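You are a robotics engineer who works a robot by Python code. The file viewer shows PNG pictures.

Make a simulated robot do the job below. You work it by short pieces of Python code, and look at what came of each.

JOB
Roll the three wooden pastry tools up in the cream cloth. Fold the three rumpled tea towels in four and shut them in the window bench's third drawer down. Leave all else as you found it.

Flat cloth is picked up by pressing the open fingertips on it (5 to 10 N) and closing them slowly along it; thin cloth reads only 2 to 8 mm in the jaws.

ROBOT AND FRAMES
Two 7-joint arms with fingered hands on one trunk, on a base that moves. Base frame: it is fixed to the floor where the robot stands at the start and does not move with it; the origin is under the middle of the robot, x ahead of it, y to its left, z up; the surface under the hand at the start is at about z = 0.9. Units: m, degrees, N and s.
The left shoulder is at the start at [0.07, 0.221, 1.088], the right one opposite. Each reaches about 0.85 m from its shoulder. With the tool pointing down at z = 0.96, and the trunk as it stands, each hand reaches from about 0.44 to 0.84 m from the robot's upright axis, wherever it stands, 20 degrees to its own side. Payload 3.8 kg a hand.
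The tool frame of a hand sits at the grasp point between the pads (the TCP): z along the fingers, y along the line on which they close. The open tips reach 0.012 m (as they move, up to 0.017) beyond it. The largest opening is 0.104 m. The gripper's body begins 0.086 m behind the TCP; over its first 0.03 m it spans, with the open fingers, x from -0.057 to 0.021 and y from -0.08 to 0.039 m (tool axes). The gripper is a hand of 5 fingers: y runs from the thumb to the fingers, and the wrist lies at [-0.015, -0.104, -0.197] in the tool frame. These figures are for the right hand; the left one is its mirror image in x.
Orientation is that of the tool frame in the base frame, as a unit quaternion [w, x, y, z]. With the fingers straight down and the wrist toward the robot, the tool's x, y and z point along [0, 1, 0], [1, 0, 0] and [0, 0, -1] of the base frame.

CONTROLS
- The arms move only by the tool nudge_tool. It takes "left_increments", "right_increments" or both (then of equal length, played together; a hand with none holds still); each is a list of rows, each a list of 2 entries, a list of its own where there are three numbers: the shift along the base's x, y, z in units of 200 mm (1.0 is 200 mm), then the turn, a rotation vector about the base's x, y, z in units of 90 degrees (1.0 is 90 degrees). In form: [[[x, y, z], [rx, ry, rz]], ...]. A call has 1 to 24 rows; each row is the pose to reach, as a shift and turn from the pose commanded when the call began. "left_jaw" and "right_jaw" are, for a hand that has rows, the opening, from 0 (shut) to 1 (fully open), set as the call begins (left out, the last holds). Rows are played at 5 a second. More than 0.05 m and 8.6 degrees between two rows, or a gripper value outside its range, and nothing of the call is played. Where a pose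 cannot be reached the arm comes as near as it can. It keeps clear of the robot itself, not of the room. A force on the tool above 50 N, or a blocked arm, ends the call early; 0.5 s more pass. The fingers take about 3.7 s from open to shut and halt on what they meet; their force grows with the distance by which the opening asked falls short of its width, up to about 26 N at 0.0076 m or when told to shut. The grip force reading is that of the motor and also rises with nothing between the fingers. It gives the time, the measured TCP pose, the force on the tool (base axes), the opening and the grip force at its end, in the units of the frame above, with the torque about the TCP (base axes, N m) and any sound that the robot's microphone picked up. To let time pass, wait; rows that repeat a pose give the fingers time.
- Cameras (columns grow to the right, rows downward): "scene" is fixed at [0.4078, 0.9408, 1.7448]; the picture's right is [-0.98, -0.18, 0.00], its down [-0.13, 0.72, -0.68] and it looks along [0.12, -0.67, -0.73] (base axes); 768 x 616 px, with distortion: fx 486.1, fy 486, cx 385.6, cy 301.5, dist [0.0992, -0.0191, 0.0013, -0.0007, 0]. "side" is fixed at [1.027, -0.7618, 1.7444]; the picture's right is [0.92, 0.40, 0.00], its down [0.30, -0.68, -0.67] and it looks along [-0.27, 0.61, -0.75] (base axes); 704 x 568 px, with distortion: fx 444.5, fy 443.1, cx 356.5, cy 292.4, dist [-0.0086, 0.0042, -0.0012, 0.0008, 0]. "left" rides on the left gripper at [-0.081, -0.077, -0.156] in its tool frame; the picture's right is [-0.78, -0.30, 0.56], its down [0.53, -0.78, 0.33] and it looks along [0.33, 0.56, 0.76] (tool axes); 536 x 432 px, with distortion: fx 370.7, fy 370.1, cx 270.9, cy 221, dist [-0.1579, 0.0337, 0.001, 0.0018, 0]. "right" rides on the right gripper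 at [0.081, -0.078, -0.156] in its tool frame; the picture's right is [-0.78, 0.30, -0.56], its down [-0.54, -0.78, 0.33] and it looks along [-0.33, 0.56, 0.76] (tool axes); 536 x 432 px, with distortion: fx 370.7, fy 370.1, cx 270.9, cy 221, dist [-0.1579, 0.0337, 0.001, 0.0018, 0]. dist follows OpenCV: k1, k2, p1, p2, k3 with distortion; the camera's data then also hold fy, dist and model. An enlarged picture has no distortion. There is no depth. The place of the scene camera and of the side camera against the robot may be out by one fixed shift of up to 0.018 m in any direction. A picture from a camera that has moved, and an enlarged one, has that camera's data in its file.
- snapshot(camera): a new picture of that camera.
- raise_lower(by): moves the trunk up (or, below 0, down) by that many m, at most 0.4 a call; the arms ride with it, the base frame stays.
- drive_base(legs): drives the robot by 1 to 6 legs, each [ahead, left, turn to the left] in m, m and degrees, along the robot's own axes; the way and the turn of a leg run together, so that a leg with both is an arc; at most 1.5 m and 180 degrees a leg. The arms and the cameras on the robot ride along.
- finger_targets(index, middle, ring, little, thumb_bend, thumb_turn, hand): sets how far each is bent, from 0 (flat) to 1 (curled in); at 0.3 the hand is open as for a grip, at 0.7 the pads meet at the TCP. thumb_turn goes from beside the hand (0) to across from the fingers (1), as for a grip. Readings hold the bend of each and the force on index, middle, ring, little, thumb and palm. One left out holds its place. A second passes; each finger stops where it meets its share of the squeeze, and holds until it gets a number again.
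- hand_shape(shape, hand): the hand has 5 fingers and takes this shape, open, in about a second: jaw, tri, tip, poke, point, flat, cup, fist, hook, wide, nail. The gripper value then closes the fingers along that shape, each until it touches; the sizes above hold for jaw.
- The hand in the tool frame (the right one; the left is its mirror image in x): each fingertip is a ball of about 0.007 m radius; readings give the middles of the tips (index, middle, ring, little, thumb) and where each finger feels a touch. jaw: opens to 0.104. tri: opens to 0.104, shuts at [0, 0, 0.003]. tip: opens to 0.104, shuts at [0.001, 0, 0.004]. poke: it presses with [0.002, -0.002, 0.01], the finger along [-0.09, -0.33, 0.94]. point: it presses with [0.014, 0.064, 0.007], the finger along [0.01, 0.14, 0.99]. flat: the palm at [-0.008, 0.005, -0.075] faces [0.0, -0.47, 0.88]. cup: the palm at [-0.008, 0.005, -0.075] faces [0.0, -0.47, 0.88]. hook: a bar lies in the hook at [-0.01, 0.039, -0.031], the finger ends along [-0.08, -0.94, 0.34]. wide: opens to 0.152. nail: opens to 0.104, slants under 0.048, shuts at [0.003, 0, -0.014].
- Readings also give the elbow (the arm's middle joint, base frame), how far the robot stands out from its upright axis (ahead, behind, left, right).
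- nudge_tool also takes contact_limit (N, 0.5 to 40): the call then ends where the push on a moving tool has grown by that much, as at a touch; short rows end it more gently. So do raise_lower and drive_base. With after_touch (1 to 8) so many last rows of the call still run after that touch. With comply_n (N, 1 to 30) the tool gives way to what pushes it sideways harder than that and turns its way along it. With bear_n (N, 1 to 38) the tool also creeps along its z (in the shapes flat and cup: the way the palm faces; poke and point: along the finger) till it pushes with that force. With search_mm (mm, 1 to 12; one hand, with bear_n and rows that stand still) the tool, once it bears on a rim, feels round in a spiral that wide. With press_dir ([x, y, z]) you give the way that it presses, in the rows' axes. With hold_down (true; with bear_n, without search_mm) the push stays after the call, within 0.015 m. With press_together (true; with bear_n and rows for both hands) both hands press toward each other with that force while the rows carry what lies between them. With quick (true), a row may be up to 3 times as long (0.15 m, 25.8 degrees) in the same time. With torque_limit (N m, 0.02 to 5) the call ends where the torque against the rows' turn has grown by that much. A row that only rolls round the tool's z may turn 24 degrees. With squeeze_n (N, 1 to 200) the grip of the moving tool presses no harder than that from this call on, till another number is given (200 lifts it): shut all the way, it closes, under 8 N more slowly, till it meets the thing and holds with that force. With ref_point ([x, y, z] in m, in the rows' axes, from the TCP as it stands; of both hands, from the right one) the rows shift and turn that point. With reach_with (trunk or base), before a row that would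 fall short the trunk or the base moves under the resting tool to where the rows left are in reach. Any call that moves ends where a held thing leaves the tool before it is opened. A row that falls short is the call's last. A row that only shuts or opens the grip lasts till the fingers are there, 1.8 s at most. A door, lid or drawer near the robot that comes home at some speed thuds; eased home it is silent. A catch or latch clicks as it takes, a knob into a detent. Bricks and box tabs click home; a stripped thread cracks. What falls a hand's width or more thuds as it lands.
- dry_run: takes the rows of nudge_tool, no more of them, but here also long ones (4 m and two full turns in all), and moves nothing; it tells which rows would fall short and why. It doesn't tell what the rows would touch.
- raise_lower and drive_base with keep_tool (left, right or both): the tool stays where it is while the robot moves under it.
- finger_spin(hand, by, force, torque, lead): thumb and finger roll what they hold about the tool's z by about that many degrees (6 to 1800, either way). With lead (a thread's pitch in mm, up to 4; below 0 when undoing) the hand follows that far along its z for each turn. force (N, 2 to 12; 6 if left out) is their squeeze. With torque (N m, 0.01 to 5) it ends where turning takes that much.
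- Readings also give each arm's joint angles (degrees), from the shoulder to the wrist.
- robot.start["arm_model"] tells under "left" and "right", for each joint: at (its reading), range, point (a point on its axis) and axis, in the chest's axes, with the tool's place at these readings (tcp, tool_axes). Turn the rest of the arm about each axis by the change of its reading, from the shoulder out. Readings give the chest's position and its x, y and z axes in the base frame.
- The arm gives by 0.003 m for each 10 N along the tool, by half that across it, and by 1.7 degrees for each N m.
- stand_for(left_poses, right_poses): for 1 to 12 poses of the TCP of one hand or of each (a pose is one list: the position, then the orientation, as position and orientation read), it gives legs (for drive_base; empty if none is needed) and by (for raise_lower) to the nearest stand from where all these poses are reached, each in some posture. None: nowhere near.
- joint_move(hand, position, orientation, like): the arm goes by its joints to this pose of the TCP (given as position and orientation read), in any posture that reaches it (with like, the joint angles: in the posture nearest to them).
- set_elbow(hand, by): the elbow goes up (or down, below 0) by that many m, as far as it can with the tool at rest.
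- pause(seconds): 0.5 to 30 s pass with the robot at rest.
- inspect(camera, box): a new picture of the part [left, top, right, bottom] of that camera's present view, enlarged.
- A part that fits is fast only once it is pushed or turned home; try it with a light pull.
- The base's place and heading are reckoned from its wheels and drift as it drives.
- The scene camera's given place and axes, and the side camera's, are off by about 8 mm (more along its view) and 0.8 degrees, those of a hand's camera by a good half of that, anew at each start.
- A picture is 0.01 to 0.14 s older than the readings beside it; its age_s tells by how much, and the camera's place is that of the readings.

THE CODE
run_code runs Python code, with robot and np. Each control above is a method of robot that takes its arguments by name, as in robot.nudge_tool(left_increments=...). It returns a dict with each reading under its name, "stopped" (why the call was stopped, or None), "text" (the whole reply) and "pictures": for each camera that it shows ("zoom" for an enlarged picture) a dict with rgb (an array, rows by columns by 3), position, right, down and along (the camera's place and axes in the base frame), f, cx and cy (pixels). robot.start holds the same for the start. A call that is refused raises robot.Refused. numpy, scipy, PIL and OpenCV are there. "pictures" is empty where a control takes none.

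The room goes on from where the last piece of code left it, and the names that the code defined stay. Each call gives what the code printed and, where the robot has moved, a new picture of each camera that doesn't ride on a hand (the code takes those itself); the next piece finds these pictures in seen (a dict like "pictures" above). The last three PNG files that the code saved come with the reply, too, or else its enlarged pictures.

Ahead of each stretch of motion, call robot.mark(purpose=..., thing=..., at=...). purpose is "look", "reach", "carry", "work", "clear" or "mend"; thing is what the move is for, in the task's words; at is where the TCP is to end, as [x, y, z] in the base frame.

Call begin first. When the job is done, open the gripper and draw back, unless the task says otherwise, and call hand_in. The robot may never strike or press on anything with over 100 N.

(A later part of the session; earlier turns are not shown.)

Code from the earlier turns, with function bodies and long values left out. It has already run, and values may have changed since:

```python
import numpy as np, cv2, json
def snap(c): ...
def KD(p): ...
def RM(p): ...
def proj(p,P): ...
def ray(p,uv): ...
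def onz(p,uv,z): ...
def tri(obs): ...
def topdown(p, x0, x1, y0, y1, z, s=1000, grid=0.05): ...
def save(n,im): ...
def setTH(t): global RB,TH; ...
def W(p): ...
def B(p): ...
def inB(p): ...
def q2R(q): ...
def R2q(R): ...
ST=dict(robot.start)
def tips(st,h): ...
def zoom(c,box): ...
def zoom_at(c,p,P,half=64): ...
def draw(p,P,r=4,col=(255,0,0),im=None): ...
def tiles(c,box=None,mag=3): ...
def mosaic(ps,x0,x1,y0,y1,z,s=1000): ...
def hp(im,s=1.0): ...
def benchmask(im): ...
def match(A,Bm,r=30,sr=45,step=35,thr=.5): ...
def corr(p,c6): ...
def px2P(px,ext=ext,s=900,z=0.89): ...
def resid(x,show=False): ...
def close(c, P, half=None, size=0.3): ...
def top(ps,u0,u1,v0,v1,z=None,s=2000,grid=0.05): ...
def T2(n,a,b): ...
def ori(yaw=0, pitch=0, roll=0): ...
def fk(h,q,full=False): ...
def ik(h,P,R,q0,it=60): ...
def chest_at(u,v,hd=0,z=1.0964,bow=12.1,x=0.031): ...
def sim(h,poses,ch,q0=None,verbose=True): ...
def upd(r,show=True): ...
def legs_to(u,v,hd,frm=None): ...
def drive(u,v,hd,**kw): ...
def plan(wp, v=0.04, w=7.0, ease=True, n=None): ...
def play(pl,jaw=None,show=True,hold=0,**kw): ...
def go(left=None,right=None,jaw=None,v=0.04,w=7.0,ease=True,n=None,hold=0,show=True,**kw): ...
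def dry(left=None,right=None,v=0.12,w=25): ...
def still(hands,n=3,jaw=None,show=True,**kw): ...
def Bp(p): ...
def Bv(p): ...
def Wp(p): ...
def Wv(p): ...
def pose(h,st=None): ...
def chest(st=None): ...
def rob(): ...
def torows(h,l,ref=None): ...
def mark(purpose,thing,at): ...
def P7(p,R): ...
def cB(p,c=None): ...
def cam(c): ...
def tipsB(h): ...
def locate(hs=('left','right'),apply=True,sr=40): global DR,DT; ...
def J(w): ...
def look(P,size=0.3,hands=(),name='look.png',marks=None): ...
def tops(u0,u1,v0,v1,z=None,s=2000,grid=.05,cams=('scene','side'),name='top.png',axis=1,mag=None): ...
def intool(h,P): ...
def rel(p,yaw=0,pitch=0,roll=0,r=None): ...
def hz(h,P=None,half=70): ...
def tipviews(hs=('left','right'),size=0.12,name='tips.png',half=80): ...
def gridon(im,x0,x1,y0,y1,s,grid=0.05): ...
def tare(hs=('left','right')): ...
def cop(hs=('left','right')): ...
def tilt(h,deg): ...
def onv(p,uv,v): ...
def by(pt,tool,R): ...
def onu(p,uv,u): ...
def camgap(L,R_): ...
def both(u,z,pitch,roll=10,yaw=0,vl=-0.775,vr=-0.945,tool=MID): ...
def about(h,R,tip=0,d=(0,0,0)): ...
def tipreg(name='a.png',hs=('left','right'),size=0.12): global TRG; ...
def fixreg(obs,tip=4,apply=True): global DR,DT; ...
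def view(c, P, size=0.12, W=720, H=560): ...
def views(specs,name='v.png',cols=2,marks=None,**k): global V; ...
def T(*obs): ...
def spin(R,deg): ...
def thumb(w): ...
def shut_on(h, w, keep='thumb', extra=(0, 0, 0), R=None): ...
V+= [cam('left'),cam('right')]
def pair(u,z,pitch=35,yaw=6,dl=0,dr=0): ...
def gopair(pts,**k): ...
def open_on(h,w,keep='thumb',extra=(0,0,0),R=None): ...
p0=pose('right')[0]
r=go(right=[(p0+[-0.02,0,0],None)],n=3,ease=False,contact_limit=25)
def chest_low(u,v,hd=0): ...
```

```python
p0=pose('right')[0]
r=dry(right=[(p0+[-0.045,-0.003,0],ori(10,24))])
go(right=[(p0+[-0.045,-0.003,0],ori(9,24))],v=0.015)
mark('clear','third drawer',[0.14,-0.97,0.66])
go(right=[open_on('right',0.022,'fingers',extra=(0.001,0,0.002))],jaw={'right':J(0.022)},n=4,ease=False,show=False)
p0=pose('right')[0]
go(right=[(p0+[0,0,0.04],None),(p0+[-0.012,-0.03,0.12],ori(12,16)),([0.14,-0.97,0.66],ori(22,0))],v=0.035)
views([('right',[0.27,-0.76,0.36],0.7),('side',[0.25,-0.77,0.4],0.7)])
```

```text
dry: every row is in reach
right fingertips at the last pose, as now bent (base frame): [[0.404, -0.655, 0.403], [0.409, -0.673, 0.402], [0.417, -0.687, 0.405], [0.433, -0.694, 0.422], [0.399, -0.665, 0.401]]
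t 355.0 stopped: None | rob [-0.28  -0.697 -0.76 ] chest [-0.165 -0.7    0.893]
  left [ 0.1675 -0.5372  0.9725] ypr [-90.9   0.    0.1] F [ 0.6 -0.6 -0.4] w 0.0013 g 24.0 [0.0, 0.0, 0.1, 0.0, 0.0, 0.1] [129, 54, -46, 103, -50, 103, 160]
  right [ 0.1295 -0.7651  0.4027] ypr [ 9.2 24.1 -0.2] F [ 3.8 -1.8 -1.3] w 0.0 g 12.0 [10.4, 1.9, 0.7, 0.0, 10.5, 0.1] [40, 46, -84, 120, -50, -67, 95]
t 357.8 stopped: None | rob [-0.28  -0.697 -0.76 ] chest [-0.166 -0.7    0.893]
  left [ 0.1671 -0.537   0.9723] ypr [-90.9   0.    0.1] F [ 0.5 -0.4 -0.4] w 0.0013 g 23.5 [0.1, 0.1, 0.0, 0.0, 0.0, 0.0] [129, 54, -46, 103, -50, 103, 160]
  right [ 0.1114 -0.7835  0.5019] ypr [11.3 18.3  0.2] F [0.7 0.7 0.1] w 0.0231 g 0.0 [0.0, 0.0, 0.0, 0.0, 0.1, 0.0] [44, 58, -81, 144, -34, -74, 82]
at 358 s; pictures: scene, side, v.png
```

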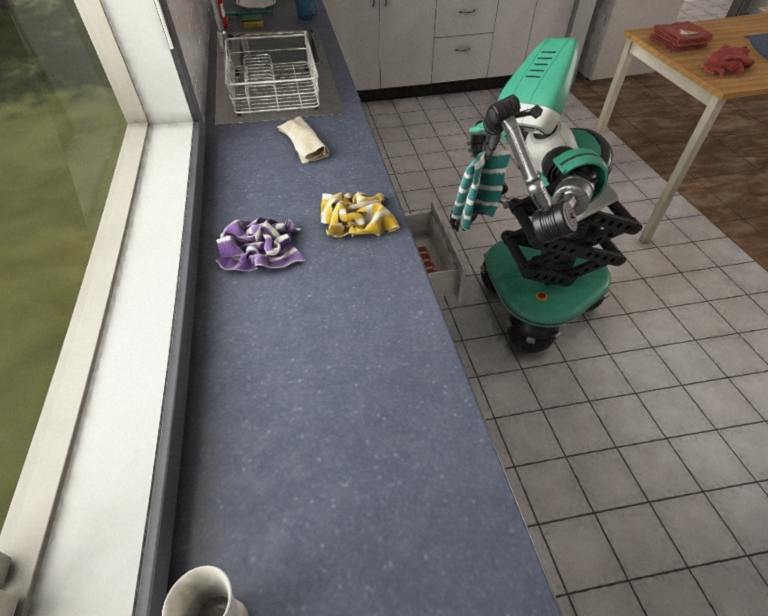

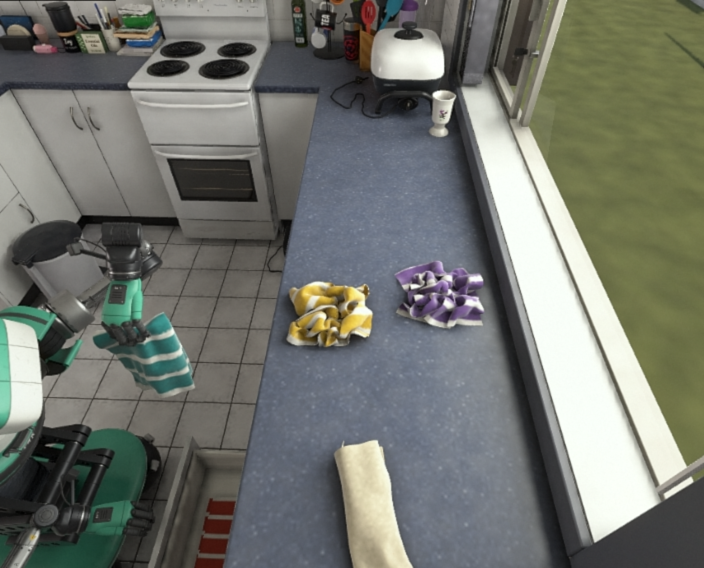

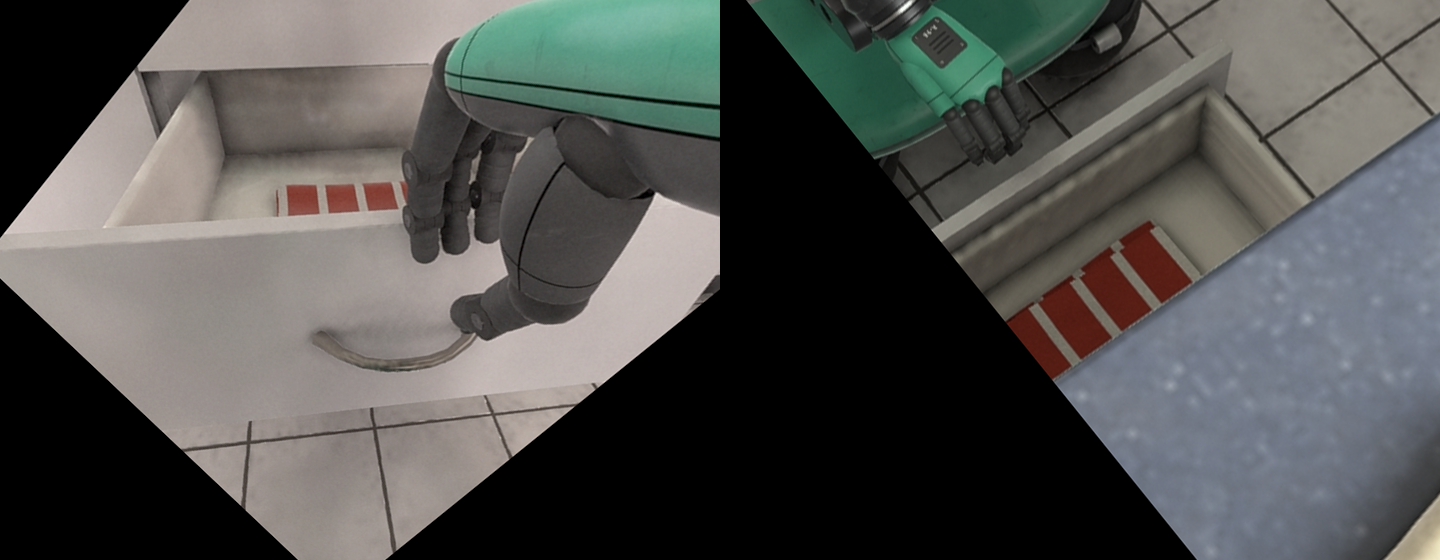

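```python
_go=go
def go(left=None,right=None,**k):
    r=_go(left=left,right=right,**k)
    for h,l in(('left',left),('right',right)):
        if l and not r['stopped'] and 'bear_n' not in k and np.linalg.norm(pose(h)[0]-np.array(l[-1][0]))>0.008: print('!!',h,'short:',[x for x in r['text'].split('\n') if 'short' in x][:2])
    return r
W_=[([0.125,-0.88,0.55],ori(10,5)),([0.17,-0.97,0.62],ori(15,-5)),([0.19,-1.0,0.66],ori(20,-8))]
r=dry(right=W_); assert 'every row' in r['text']
go(right=W_,show=False)
mark('carry','teal tea towel',[0.17,-0.71,0.97])
drive(-0.28,-0.87,0)
views([('right',[0.3,-0.76,0.36],0.7),('side',[0.25,-0.77,0.4],0.7)])
```

```text
dry: right hand would fall short: row 1, 2, 3 (row 1: joint 4 at its end (1 is at the shoulder); short by 0.094 m and 12.0 degrees; another posture of the arm reaches the last pose; with reach_with the robot looks for a place from which the rows are in reach)
right fingertips at the last pose, as now bent (base frame): [[0.555, -0.847, 0.654], [0.567, -0.859, 0.654], [0.578, -0.871, 0.658], [0.591, -0.88, 0.669], [0.531, -0.875, 0.66]]
Traceback (most recent call last):
  File "code137", line 8, in <module>
    r=dry(right=W_); assert 'every row' in r['text']
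                            ^^^^^^^^^^^^^^^^^^^^^^^^
AssertionError
at 358 s; pictures: scene, side
```

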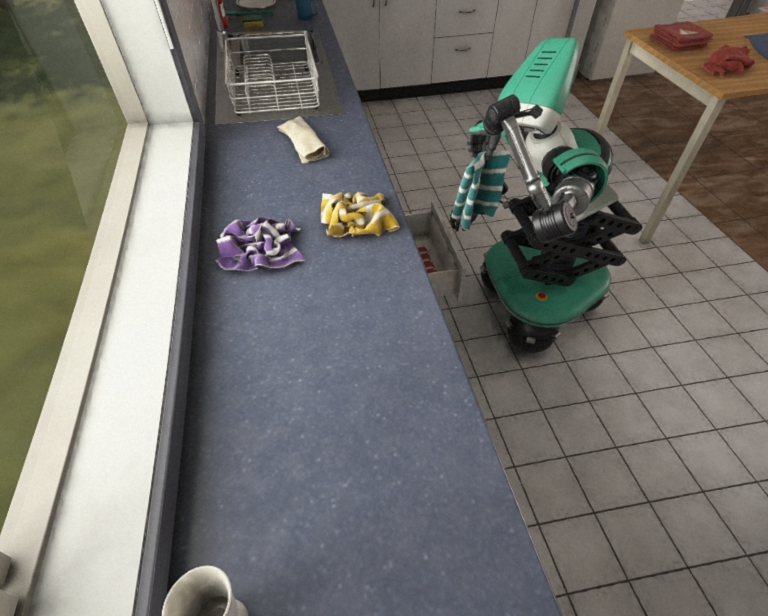

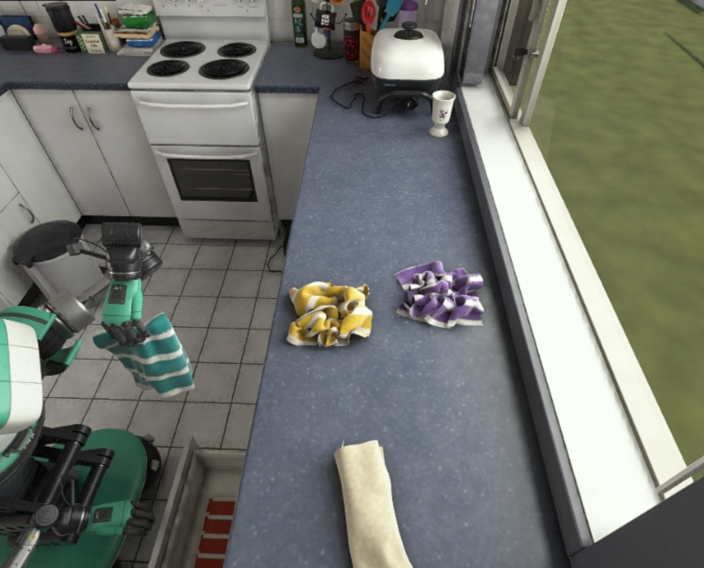

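```python
W_=[([0.118,-0.765,0.527],ori(2,8)),([0.19,-0.79,0.545],ori(3,0)),([0.26,-0.9,0.58],ori(10,-4)),([0.27,-0.99,0.62],ori(22,-6))]
sim('right',W_,chest())
r=dry(right=W_,v=0.05); assert 'every row' in r['text']
go(right=W_,show=False)
mark('carry','teal tea towel',[0.17,-0.71,0.97])
drive(-0.28,-0.87,0)
views([('right',[0.3,-0.76,0.36],0.7),('side',[0.25,-0.77,0.4],0.7)])
```

```text
right [ 0.118 -0.765  0.527] [ 36.  39. -65. 143. -21. -92.  66.] err 0.008 worst 0.009 elbow [-0.1  -1.09  0.63]
right [ 0.19  -0.79   0.545] [ 42.  37. -46. 138.   5. -92.  53.] err 0.000 worst 0.006 elbow [-0.07 -1.08  0.64]
right [ 0.26 -0.9   0.58] [ 46.  52. -25. 129.  38. -81.  35.] err 0.000 worst 0.000 elbow [-0.06 -1.14  0.7 ]
right [ 0.27 -0.99  0.62] [ 42.  66. -10. 122.  65. -73.  11.] err 0.000 worst 0.000 elbow [-0.09 -1.19  0.76]
dry: right hand would fall short: row 1 (row 1: joint 4 at its end (1 is at the shoulder); short by 0.04 m and 15.0 degrees; another posture of the arm reaches the last pose; with reach_with the robot looks for a place from which the rows are in reach)
right fingertips at the last pose, as now bent (base frame): [[0.625, -0.808, 0.614], [0.638, -0.82, 0.614], [0.649, -0.832, 0.618], [0.662, -0.841, 0.63], [0.602, -0.837, 0.619]]
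Traceback (most recent call last):
  File "code138", line 3, in <module>
    r=dry(right=W_,v=0.05); assert 'every row' in r['text']
                                   ^^^^^^^^^^^^^^^^^^^^^^^^
AssertionError
at 358 s; pictures: scene, side
```

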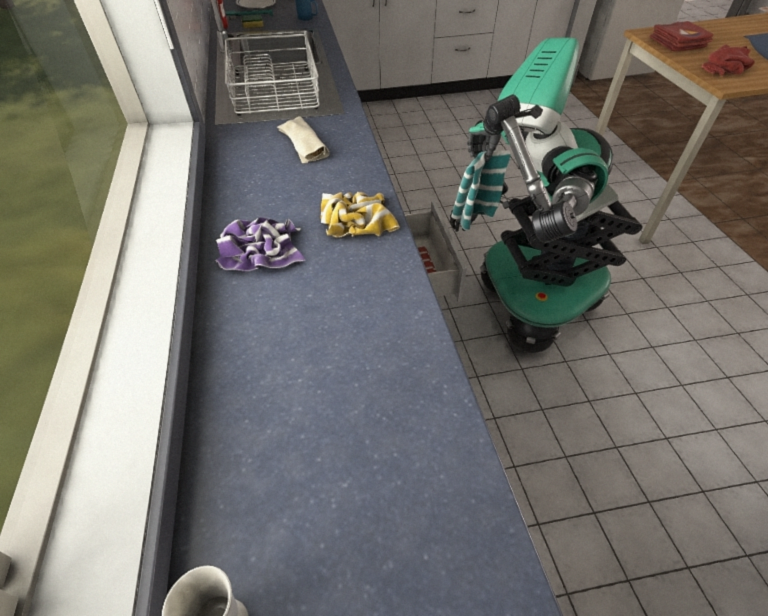

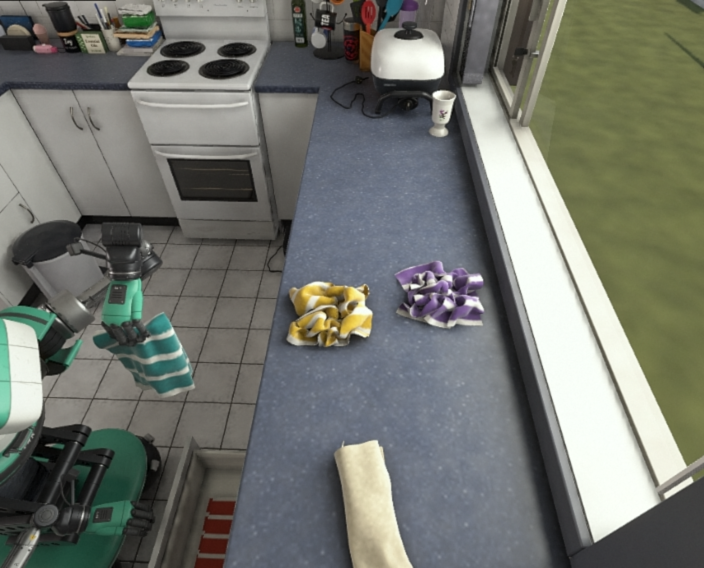

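```python
upd(robot.raise_lower(by=0.035))
p0=pose('right')[0]
W_=[([p0[0]+0.05,-0.785,max(0.545,p0[2])],ori(8,10)),([0.25,-0.9,0.59],ori(12,-2)),([0.26,-0.99,0.63],ori(22,-6))]
r=dry(right=W_,v=0.05); assert 'every row' in r['text'] and p0[2]>0.53
go(right=W_,show=False)
mark('carry','teal tea towel',[0.17,-0.71,1.0])
drive(-0.28,-0.87,0)
views([('right',[0.3,-0.76,0.36],0.7),('side',[0.25,-0.77,0.4],0.7)])
```

```text
t 359.4 stopped: None | rob [-0.28  -0.697 -0.76 ] chest [-0.184 -0.699  0.936]
  left [ 0.1684 -0.5365  1.0066] ypr [-91.   -0.2  -0.2] F [ 0.5 -0.3 -0.2] w 0.0013 g 24.2 [0.0, 0.1, 0.1, 0.1, 0.0, 0.1] [122, 52, -45, 101, -53, 104, 158]
  right [ 0.1116 -0.7838  0.536 ] ypr [10.9 18.2  0.1] F [0.9 0.4 0.2] w 0.0231 g 0.0 [0.0, 0.0, 0.0, 0.1, 0.0, 0.1] [3, 43, -44, 140, -34, -58, 59]
dry: every row is in reach
right fingertips at the last pose, as now bent (base frame): [[0.616, -0.811, 0.625], [0.628, -0.823, 0.625], [0.64, -0.835, 0.629], [0.653, -0.844, 0.641], [0.593, -0.841, 0.63]]
t 363.7 stopped: None | rob [-0.28  -0.874  0.24 ] chest [-0.185 -0.873  0.937]
  left [ 0.1647 -0.706   1.0077] ypr [-90.1  -0.2   0. ] F [ 0.5 -0.5 -0.2] w 0.0013 g 23.6 [0.1, 0.0, 0.0, 0.1, 0.0, 0.1] [122, 52, -45, 101, -53, 104, 158]
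  right [ 0.2647 -1.1569  0.631 ] ypr [22.9 -5.7 -0.1] F [-0.2 -0.6  0. ] w 0.0231 g 0.1 [0.0, 0.0, 0.0, 0.0, 0.1, 0.0] [33, 57, -8, 119, 57, -75, 6]
at 364 s; pictures: scene, side, v.png
```

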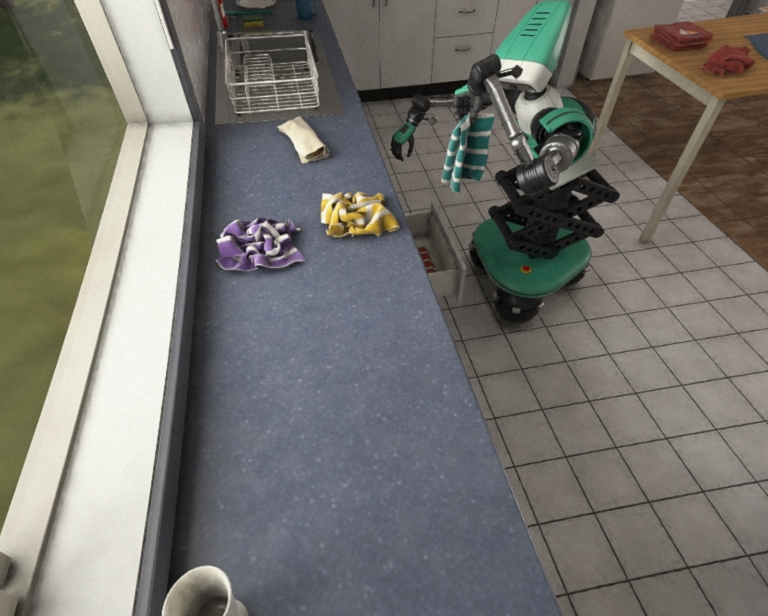

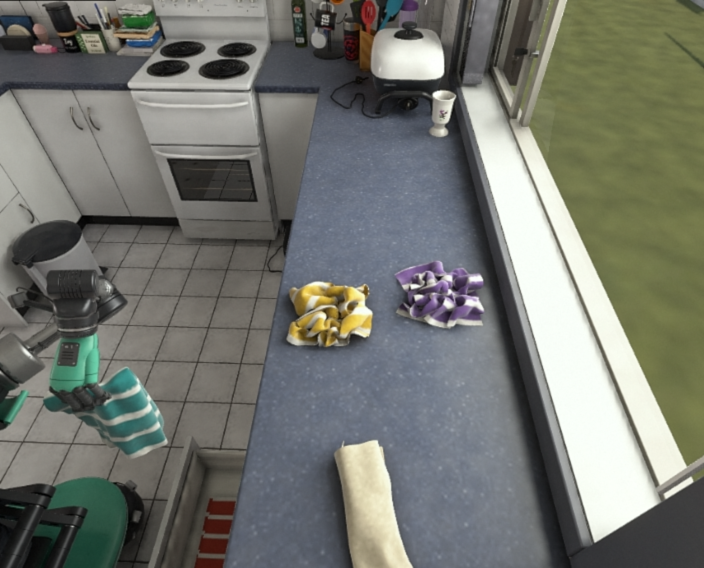

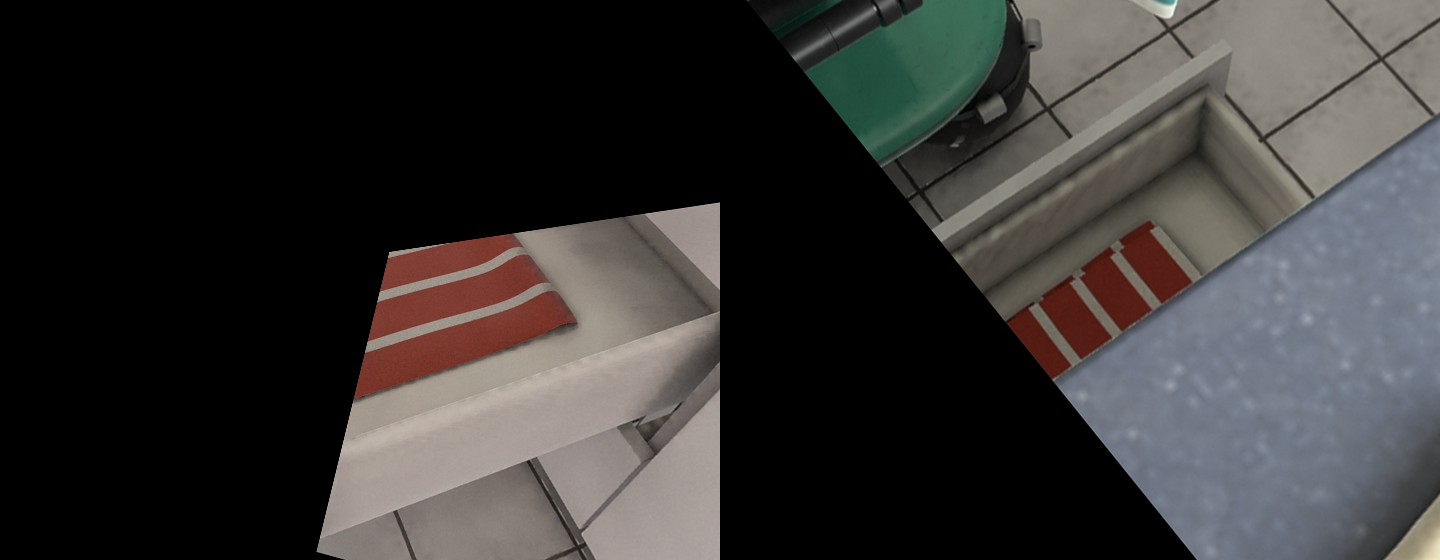

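```python
print(onz(V[0],[(577,323),(513,234),(356,400),(712,312),(650,235)],0.345).round(3))
print(onz(V[0],[(355,438),(718,311)],0.473).round(3))
print(onz(V[1],[(1150-720,222),(1007-720,322),(1200-720,152)],0.345).round(3))
Wl=[([0.25,-0.68,0.8],ori(-90,-5)),([0.29,-0.66,0.58],ori(-90,-15)),([0.29,-0.75,0.47],ori(-90,-25)),([0.29,-0.85,0.38],ori(-90,-35))]
sim('left',Wl,chest()); r=dry(left=Wl)
Wr=[([0.25,-1.1,0.63],ori(55,5))]; sim('right',Wr,chest()); r=dry(right=Wr)
```

```text
[[ 0.48  -0.867  0.345]
 [ 0.482 -0.741  0.345]
 [ 0.256 -0.873  0.345]
 [ 0.609 -0.899  0.345]
 [ 0.62  -0.792  0.345]]
[[ 0.224 -0.962  0.473]
 [ 0.488 -0.959  0.473]]
[[ 0.223 -0.662  0.345]
 [ 0.227 -0.843  0.345]
 [ 0.19  -0.572  0.345]]
left [ 0.25 -0.68  0.8 ] [109.  62. -68. 104. -65.  84. 134.] err 0.000 worst 0.000 elbow [ 0.01 -0.41  0.91]
left [ 0.29 -0.66  0.58] [ 94.  54. -81.  92. -85.  69. 123.] err 0.000 worst 0.000 elbow [ 0.03 -0.43  0.85]
left [ 0.29 -0.75  0.47] [  90.   32.  -90.   79. -101.   63.  137.] err 0.000 worst 0.000 elbow [ 0.09 -0.52  0.8 ]
left [ 0.29 -0.85  0.38] [  83.    0.  -94.   43. -110.   62.  138.] err 0.000 worst 0.000 elbow [ 0.09 -0.68  0.76]
dry: every row is in reach
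left fingertips at the last pose, as now bent (base frame): [[0.579, -0.692, 0.371], [0.598, -0.686, 0.372], [0.611, -0.678, 0.378], [0.627, -0.679, 0.388], [0.581, -0.681, 0.382]]
right [ 0.25 -1.1   0.63] [ 31.  55.  -7. 117.  78. -67. -30.] err 0.000 worst 0.000 elbow [-0.11 -1.33  0.75]
dry: every row is in reach
right fingertips at the last pose, as now bent (base frame): [[0.636, -0.914, 0.627], [0.653, -0.917, 0.628], [0.669, -0.922, 0.632], [0.684, -0.925, 0.644], [0.633, -0.952, 0.625]]
at 367 s; pictures: scene, side
```

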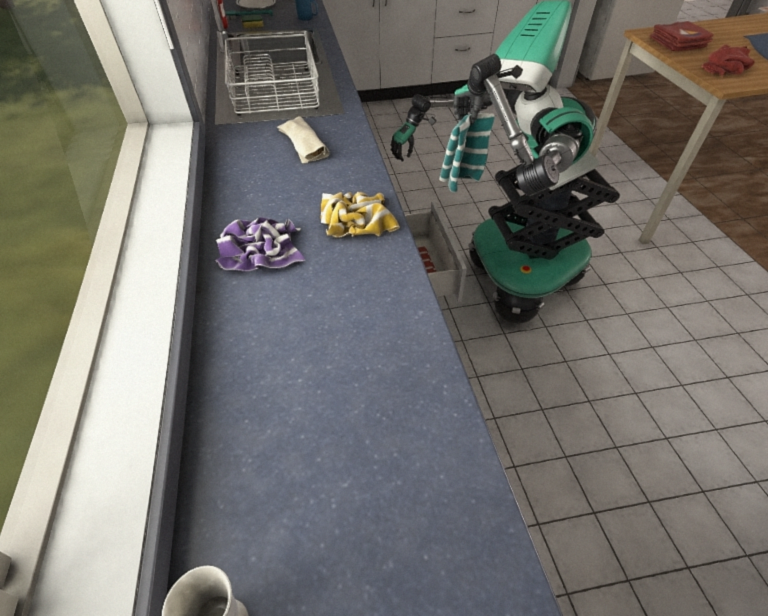

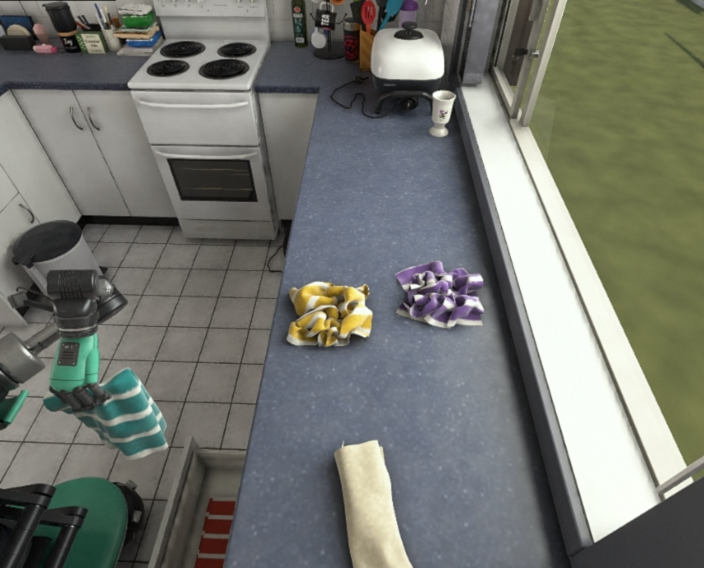

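```python
U0,V0_,Z0_=0.298,-0.645,0.352
def lp(dv,h,pitch,U=None): return ([U or U0,V0_-dv,Z0_+h],ori(-90,pitch))
mark('carry','teal tea towel',[U0,V0_-0.19,Z0_+0.025])
go(left=[([0.24,-0.68,0.86],ori(-90,-4)),([0.295,-0.645,0.68],ori(-90,-10)),lp(-0.005,0.225,-15)],right=[([0.25,-1.11,0.63],ori(55,5))],v=0.04)
views([('right',[0.3,-0.68,0.43],0.5),('left',[0.3,-0.66,0.43],0.4),('scene',[0.3,-0.68,0.45],0.45),('side',[0.28,-0.68,0.45],0.5)])
```

```text
t 370.7 stopped: None | rob [-0.28  -0.874  0.24 ] chest [-0.185 -0.872  0.936]
  left [ 0.2982 -0.6384  0.5774] ypr [-89.9 -14.9  -0.1] F [ 0.7 -0.5 -0.4] w 0.0012 g 24.2 [0.1, 0.1, 0.1, 0.1, 0.1, 0.0] [86, 53, -69, 89, -89, 74, 120]
  right [ 0.2496 -1.109   0.6303] ypr [55.2  4.8  0.1] F [0.4 0.1 0. ] w 0.0231 g 0.0 [0.1, 0.1, 0.0, 0.0, 0.0, 0.0] [30, 56, -5, 117, 79, -68, -31]
at 371 s; pictures: scene, side, v.png
```

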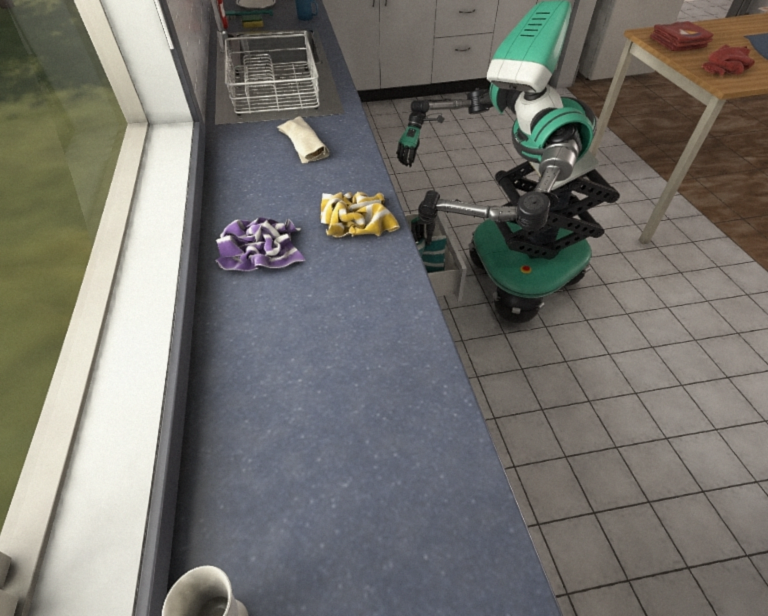

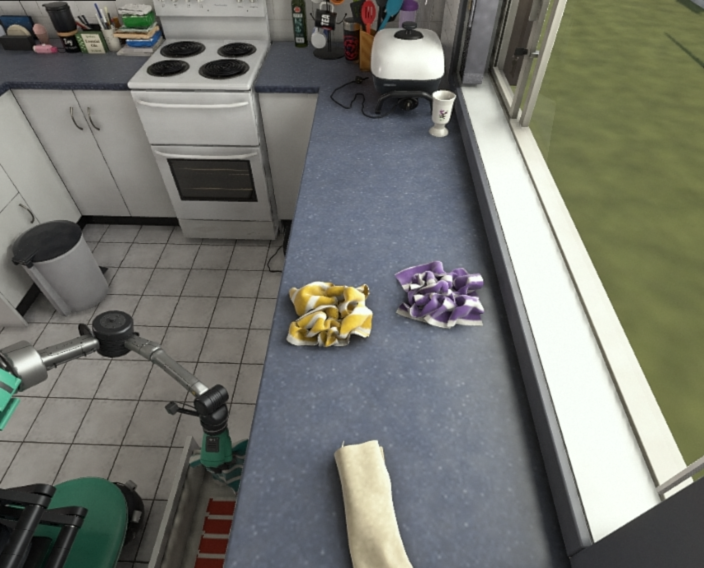

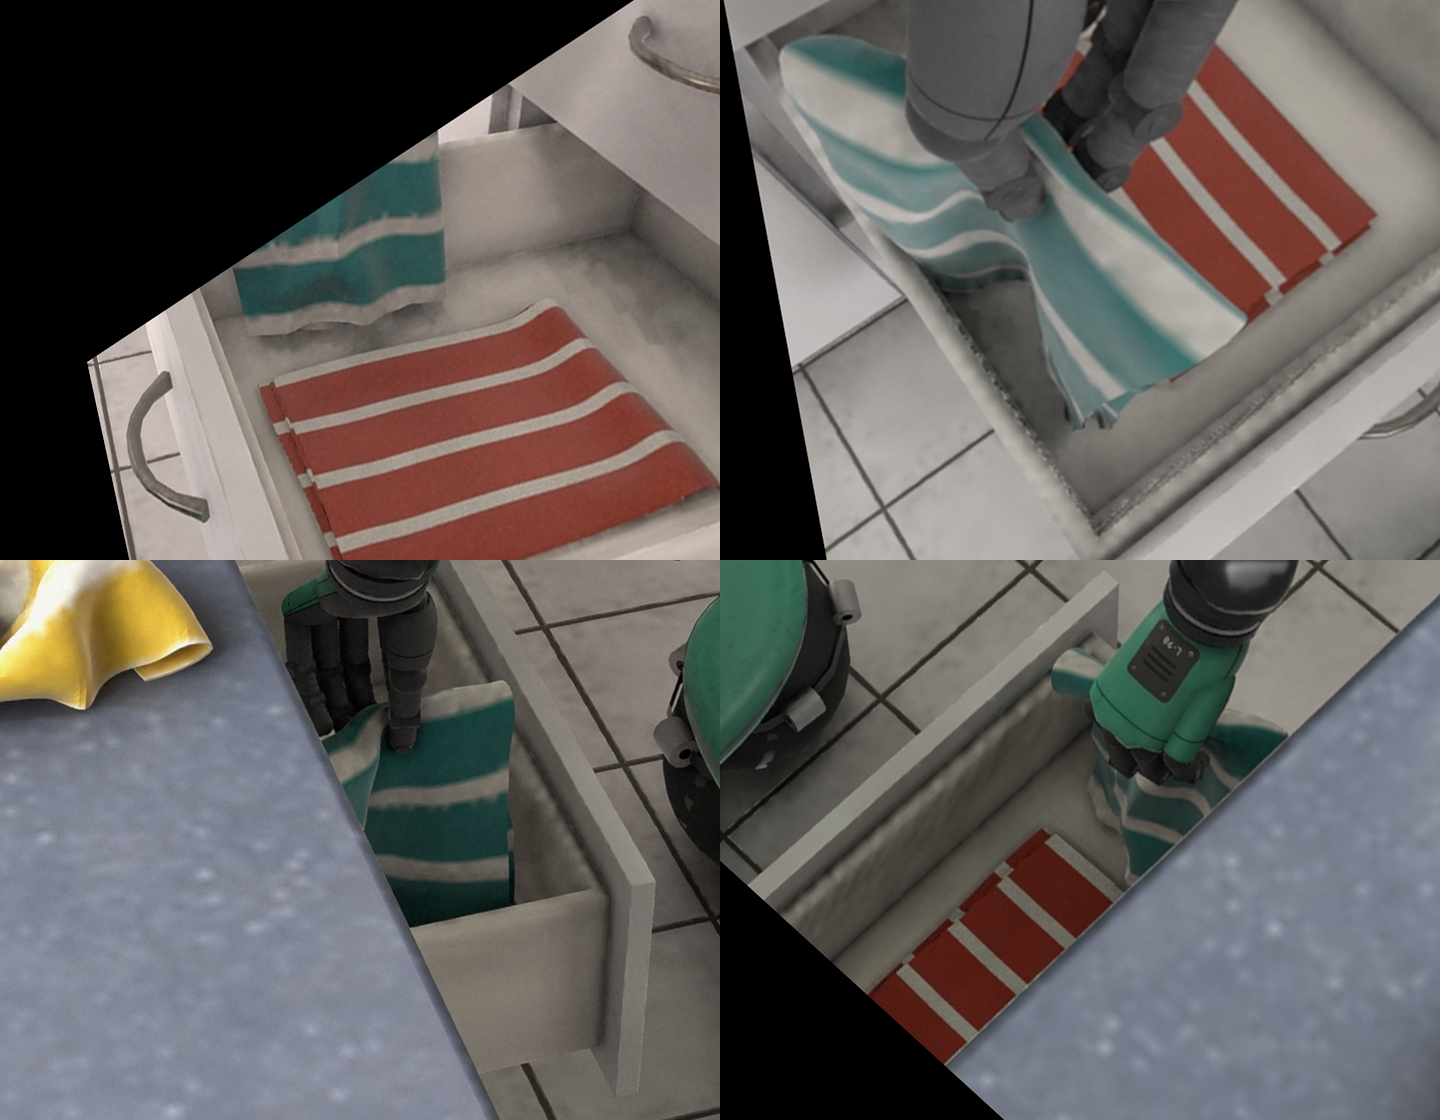

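```python
go(left=[lp(0.02,0.2,-17),lp(0.075,0.157,-22),lp(0.125,0.11,-27)],v=0.025)
views([('right',[0.3,-0.72,0.4],0.42),('left',[0.3,-0.7,0.38],0.4),('scene',[0.3,-0.7,0.42],0.45),('side',[0.28,-0.7,0.42],0.5)])
```

```text
t 373.5 stopped: None | rob [-0.28  -0.874  0.24 ] chest [-0.185 -0.872  0.936]
  left [ 0.2977 -0.7703  0.462 ] ypr [-89.9 -27.   -0.1] F [ 0.9 -0.6 -0.3] w 0.001 g 23.9 [0.1, 0.0, 0.0, 0.0, 0.1, 0.0] [83, 26, -81, 74, -110, 69, 136]
  right [ 0.2496 -1.109   0.6304] ypr [55.2  4.7 -0. ] F [0.4 0.2 0.1] w 0.0231 g 0.1 [0.1, 0.1, 0.0, 0.0, 0.0, 0.1] [30, 56, -5, 117, 79, -68, -31]
at 374 s; pictures: scene, side, v.png
```

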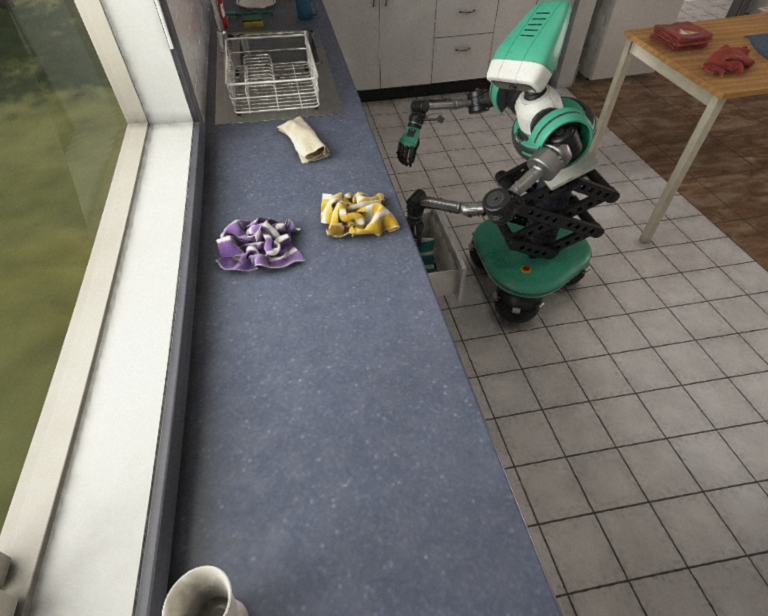

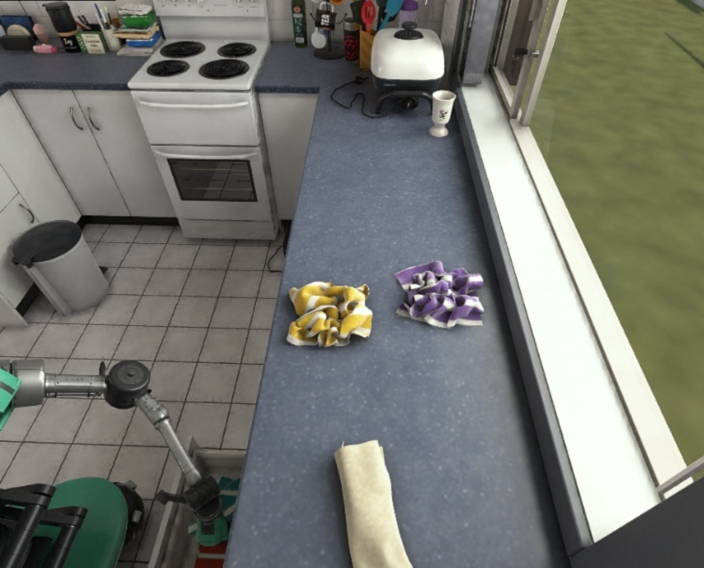

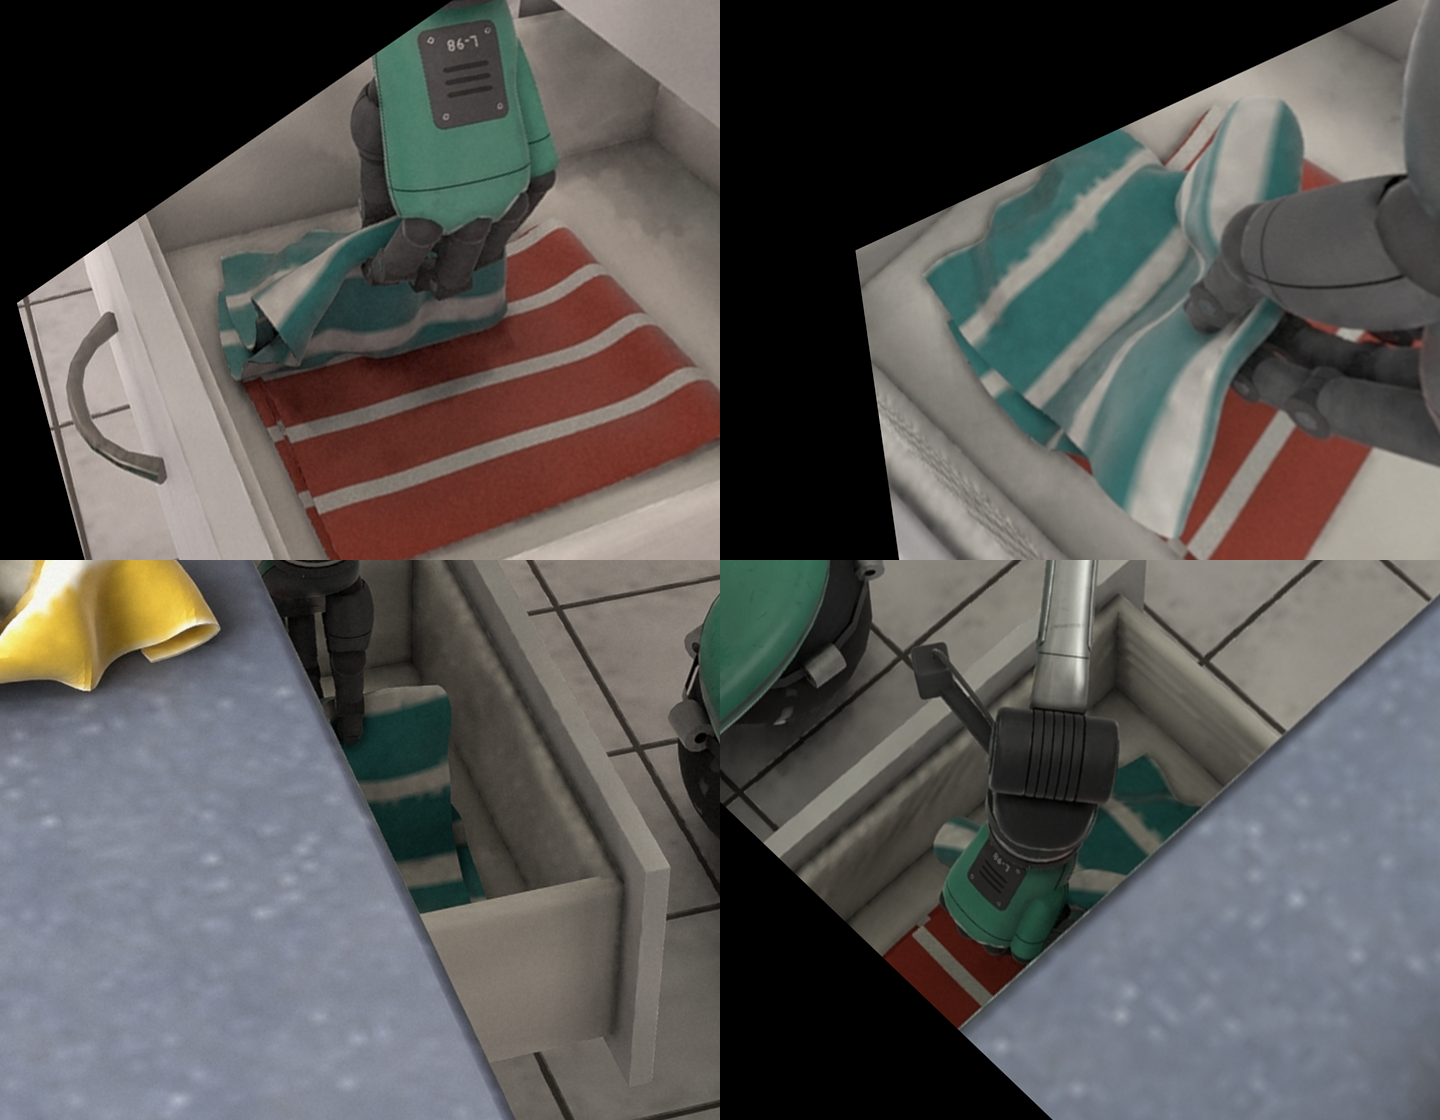

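```python
go(left=[lp(0.158,0.065,-35),lp(0.178,0.027,-42)],v=0.02,show=False)
print(ST['left_ft_force'],ST['left_joint angles'])
views([('right',[0.3,-0.76,0.37],0.36),('left',[0.3,-0.76,0.37],0.36)],name='a.png')
mark('clear','teal tea towel',[U0,-0.87,0.45])
go(left=[open_on('left',0.032,'fingers',extra=(0,-0.004,0))],jaw={'left':J(0.032)},n=6,ease=False,show=False)
p0=pose('left')[0]; print(p0)
r=dry(left=[(p0+[0,-0.055,0.0],None),(p0+[0,-0.06,0.04],None)])
views([('right',[0.3,-0.76,0.37],0.36),('left',[0.3,-0.76,0.37],0.36)])
```

```text
[1.2, -0.5, 0.2] [81.2, -3.0, -90.4, 35.9, -117.5, 67.0, 136.2]
[ 0.29815138 -0.81498174  0.3905    ]
dry: every row is in reach
left fingertips at the last pose, as now bent (base frame): [[0.601, -0.722, 0.412], [0.617, -0.716, 0.411], [0.634, -0.712, 0.415], [0.652, -0.716, 0.422], [0.595, -0.688, 0.444]]
at 377 s; pictures: scene, side, a.png, v.png
```

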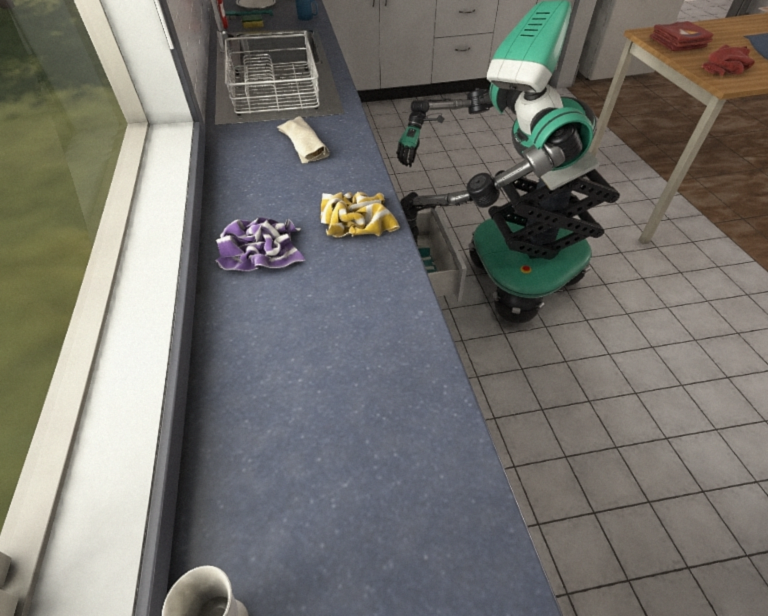

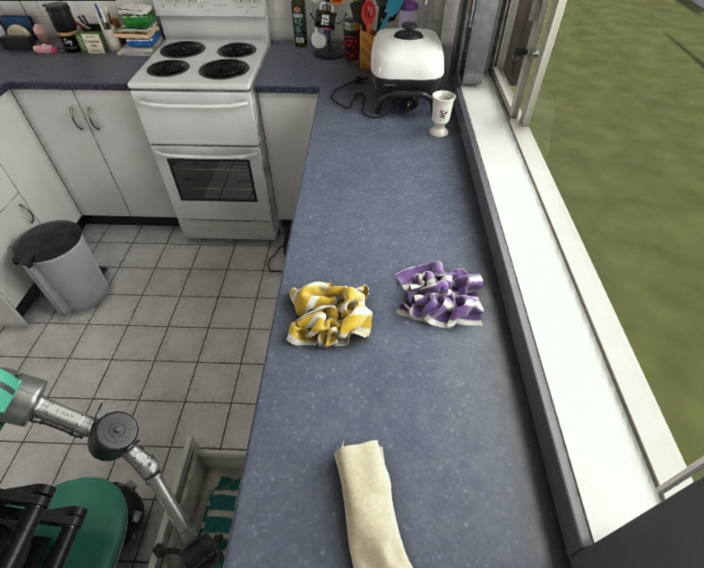

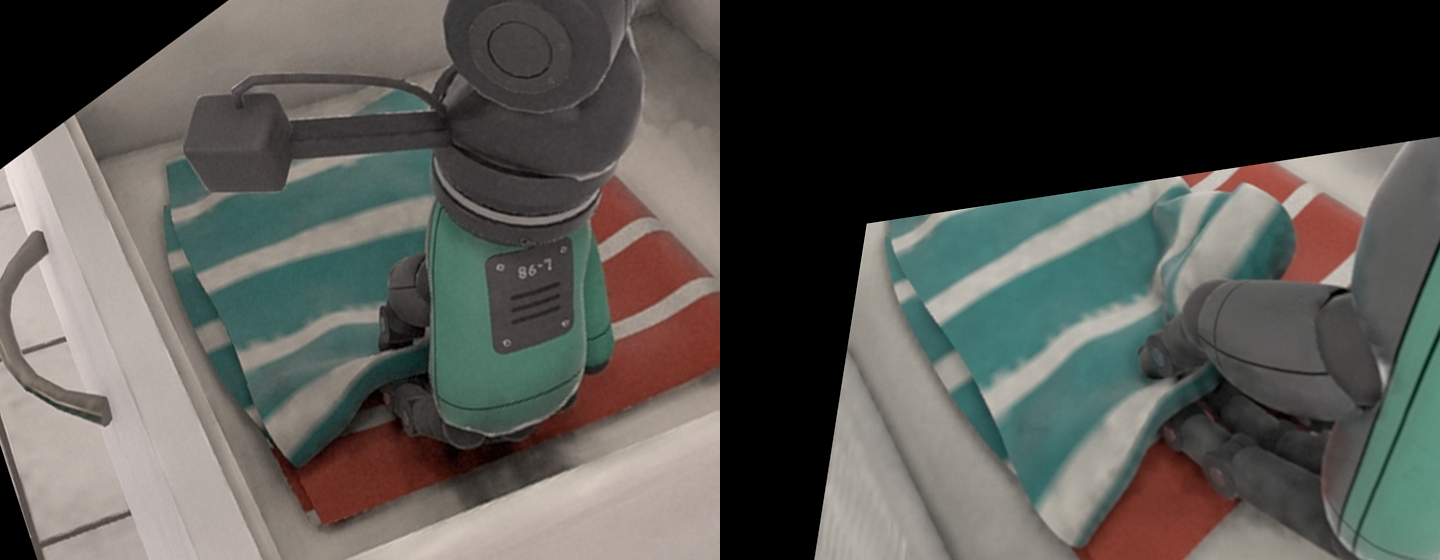

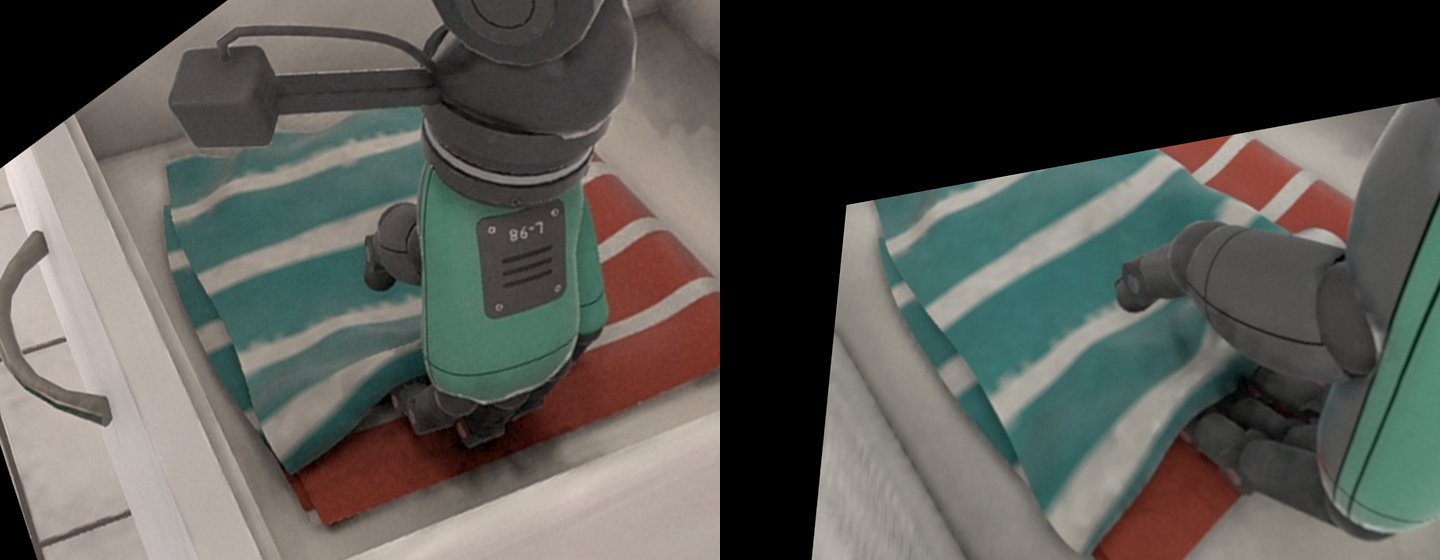

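```python
W_=[(p0+[0,-0.03,0.0],None),(p0+[0,-0.04,0.025],ori(-90,-36)),(p0+[0,-0.01,0.12],ori(-90,-22)),([0.27,-0.70,0.68],ori(-90,-5))]
go(left=W_,v=0.035)
views([('right',[0.3,-0.73,0.36],0.36),('left',[0.3,-0.73,0.36],0.36),('scene',[0.27,-0.72,0.38],0.4),('side',[0.27,-0.72,0.38],0.45)])
```

```text
t 379.8 stopped: None | rob [-0.28  -0.874  0.24 ] chest [-0.185 -0.872  0.938]
  left [ 0.2701 -0.6997  0.6803] ypr [-90.   -5.   -0.4] F [ 0.4 -0.5 -0.2] w 0.0322 g 0.0 [0.0, 0.0, 0.0, 0.0, 0.0, 0.1] [87, 56, -60, 101, -80, 78, 130]
  right [ 0.2496 -1.109   0.6303] ypr [55.2  4.8  0.1] F [0.3 0.3 0. ] w 0.0231 g 0.0 [0.0, 0.0, 0.0, 0.1, 0.0, 0.0] [30, 56, -5, 116, 79, -68, -31]
at 380 s; pictures: scene, side, v.png
```

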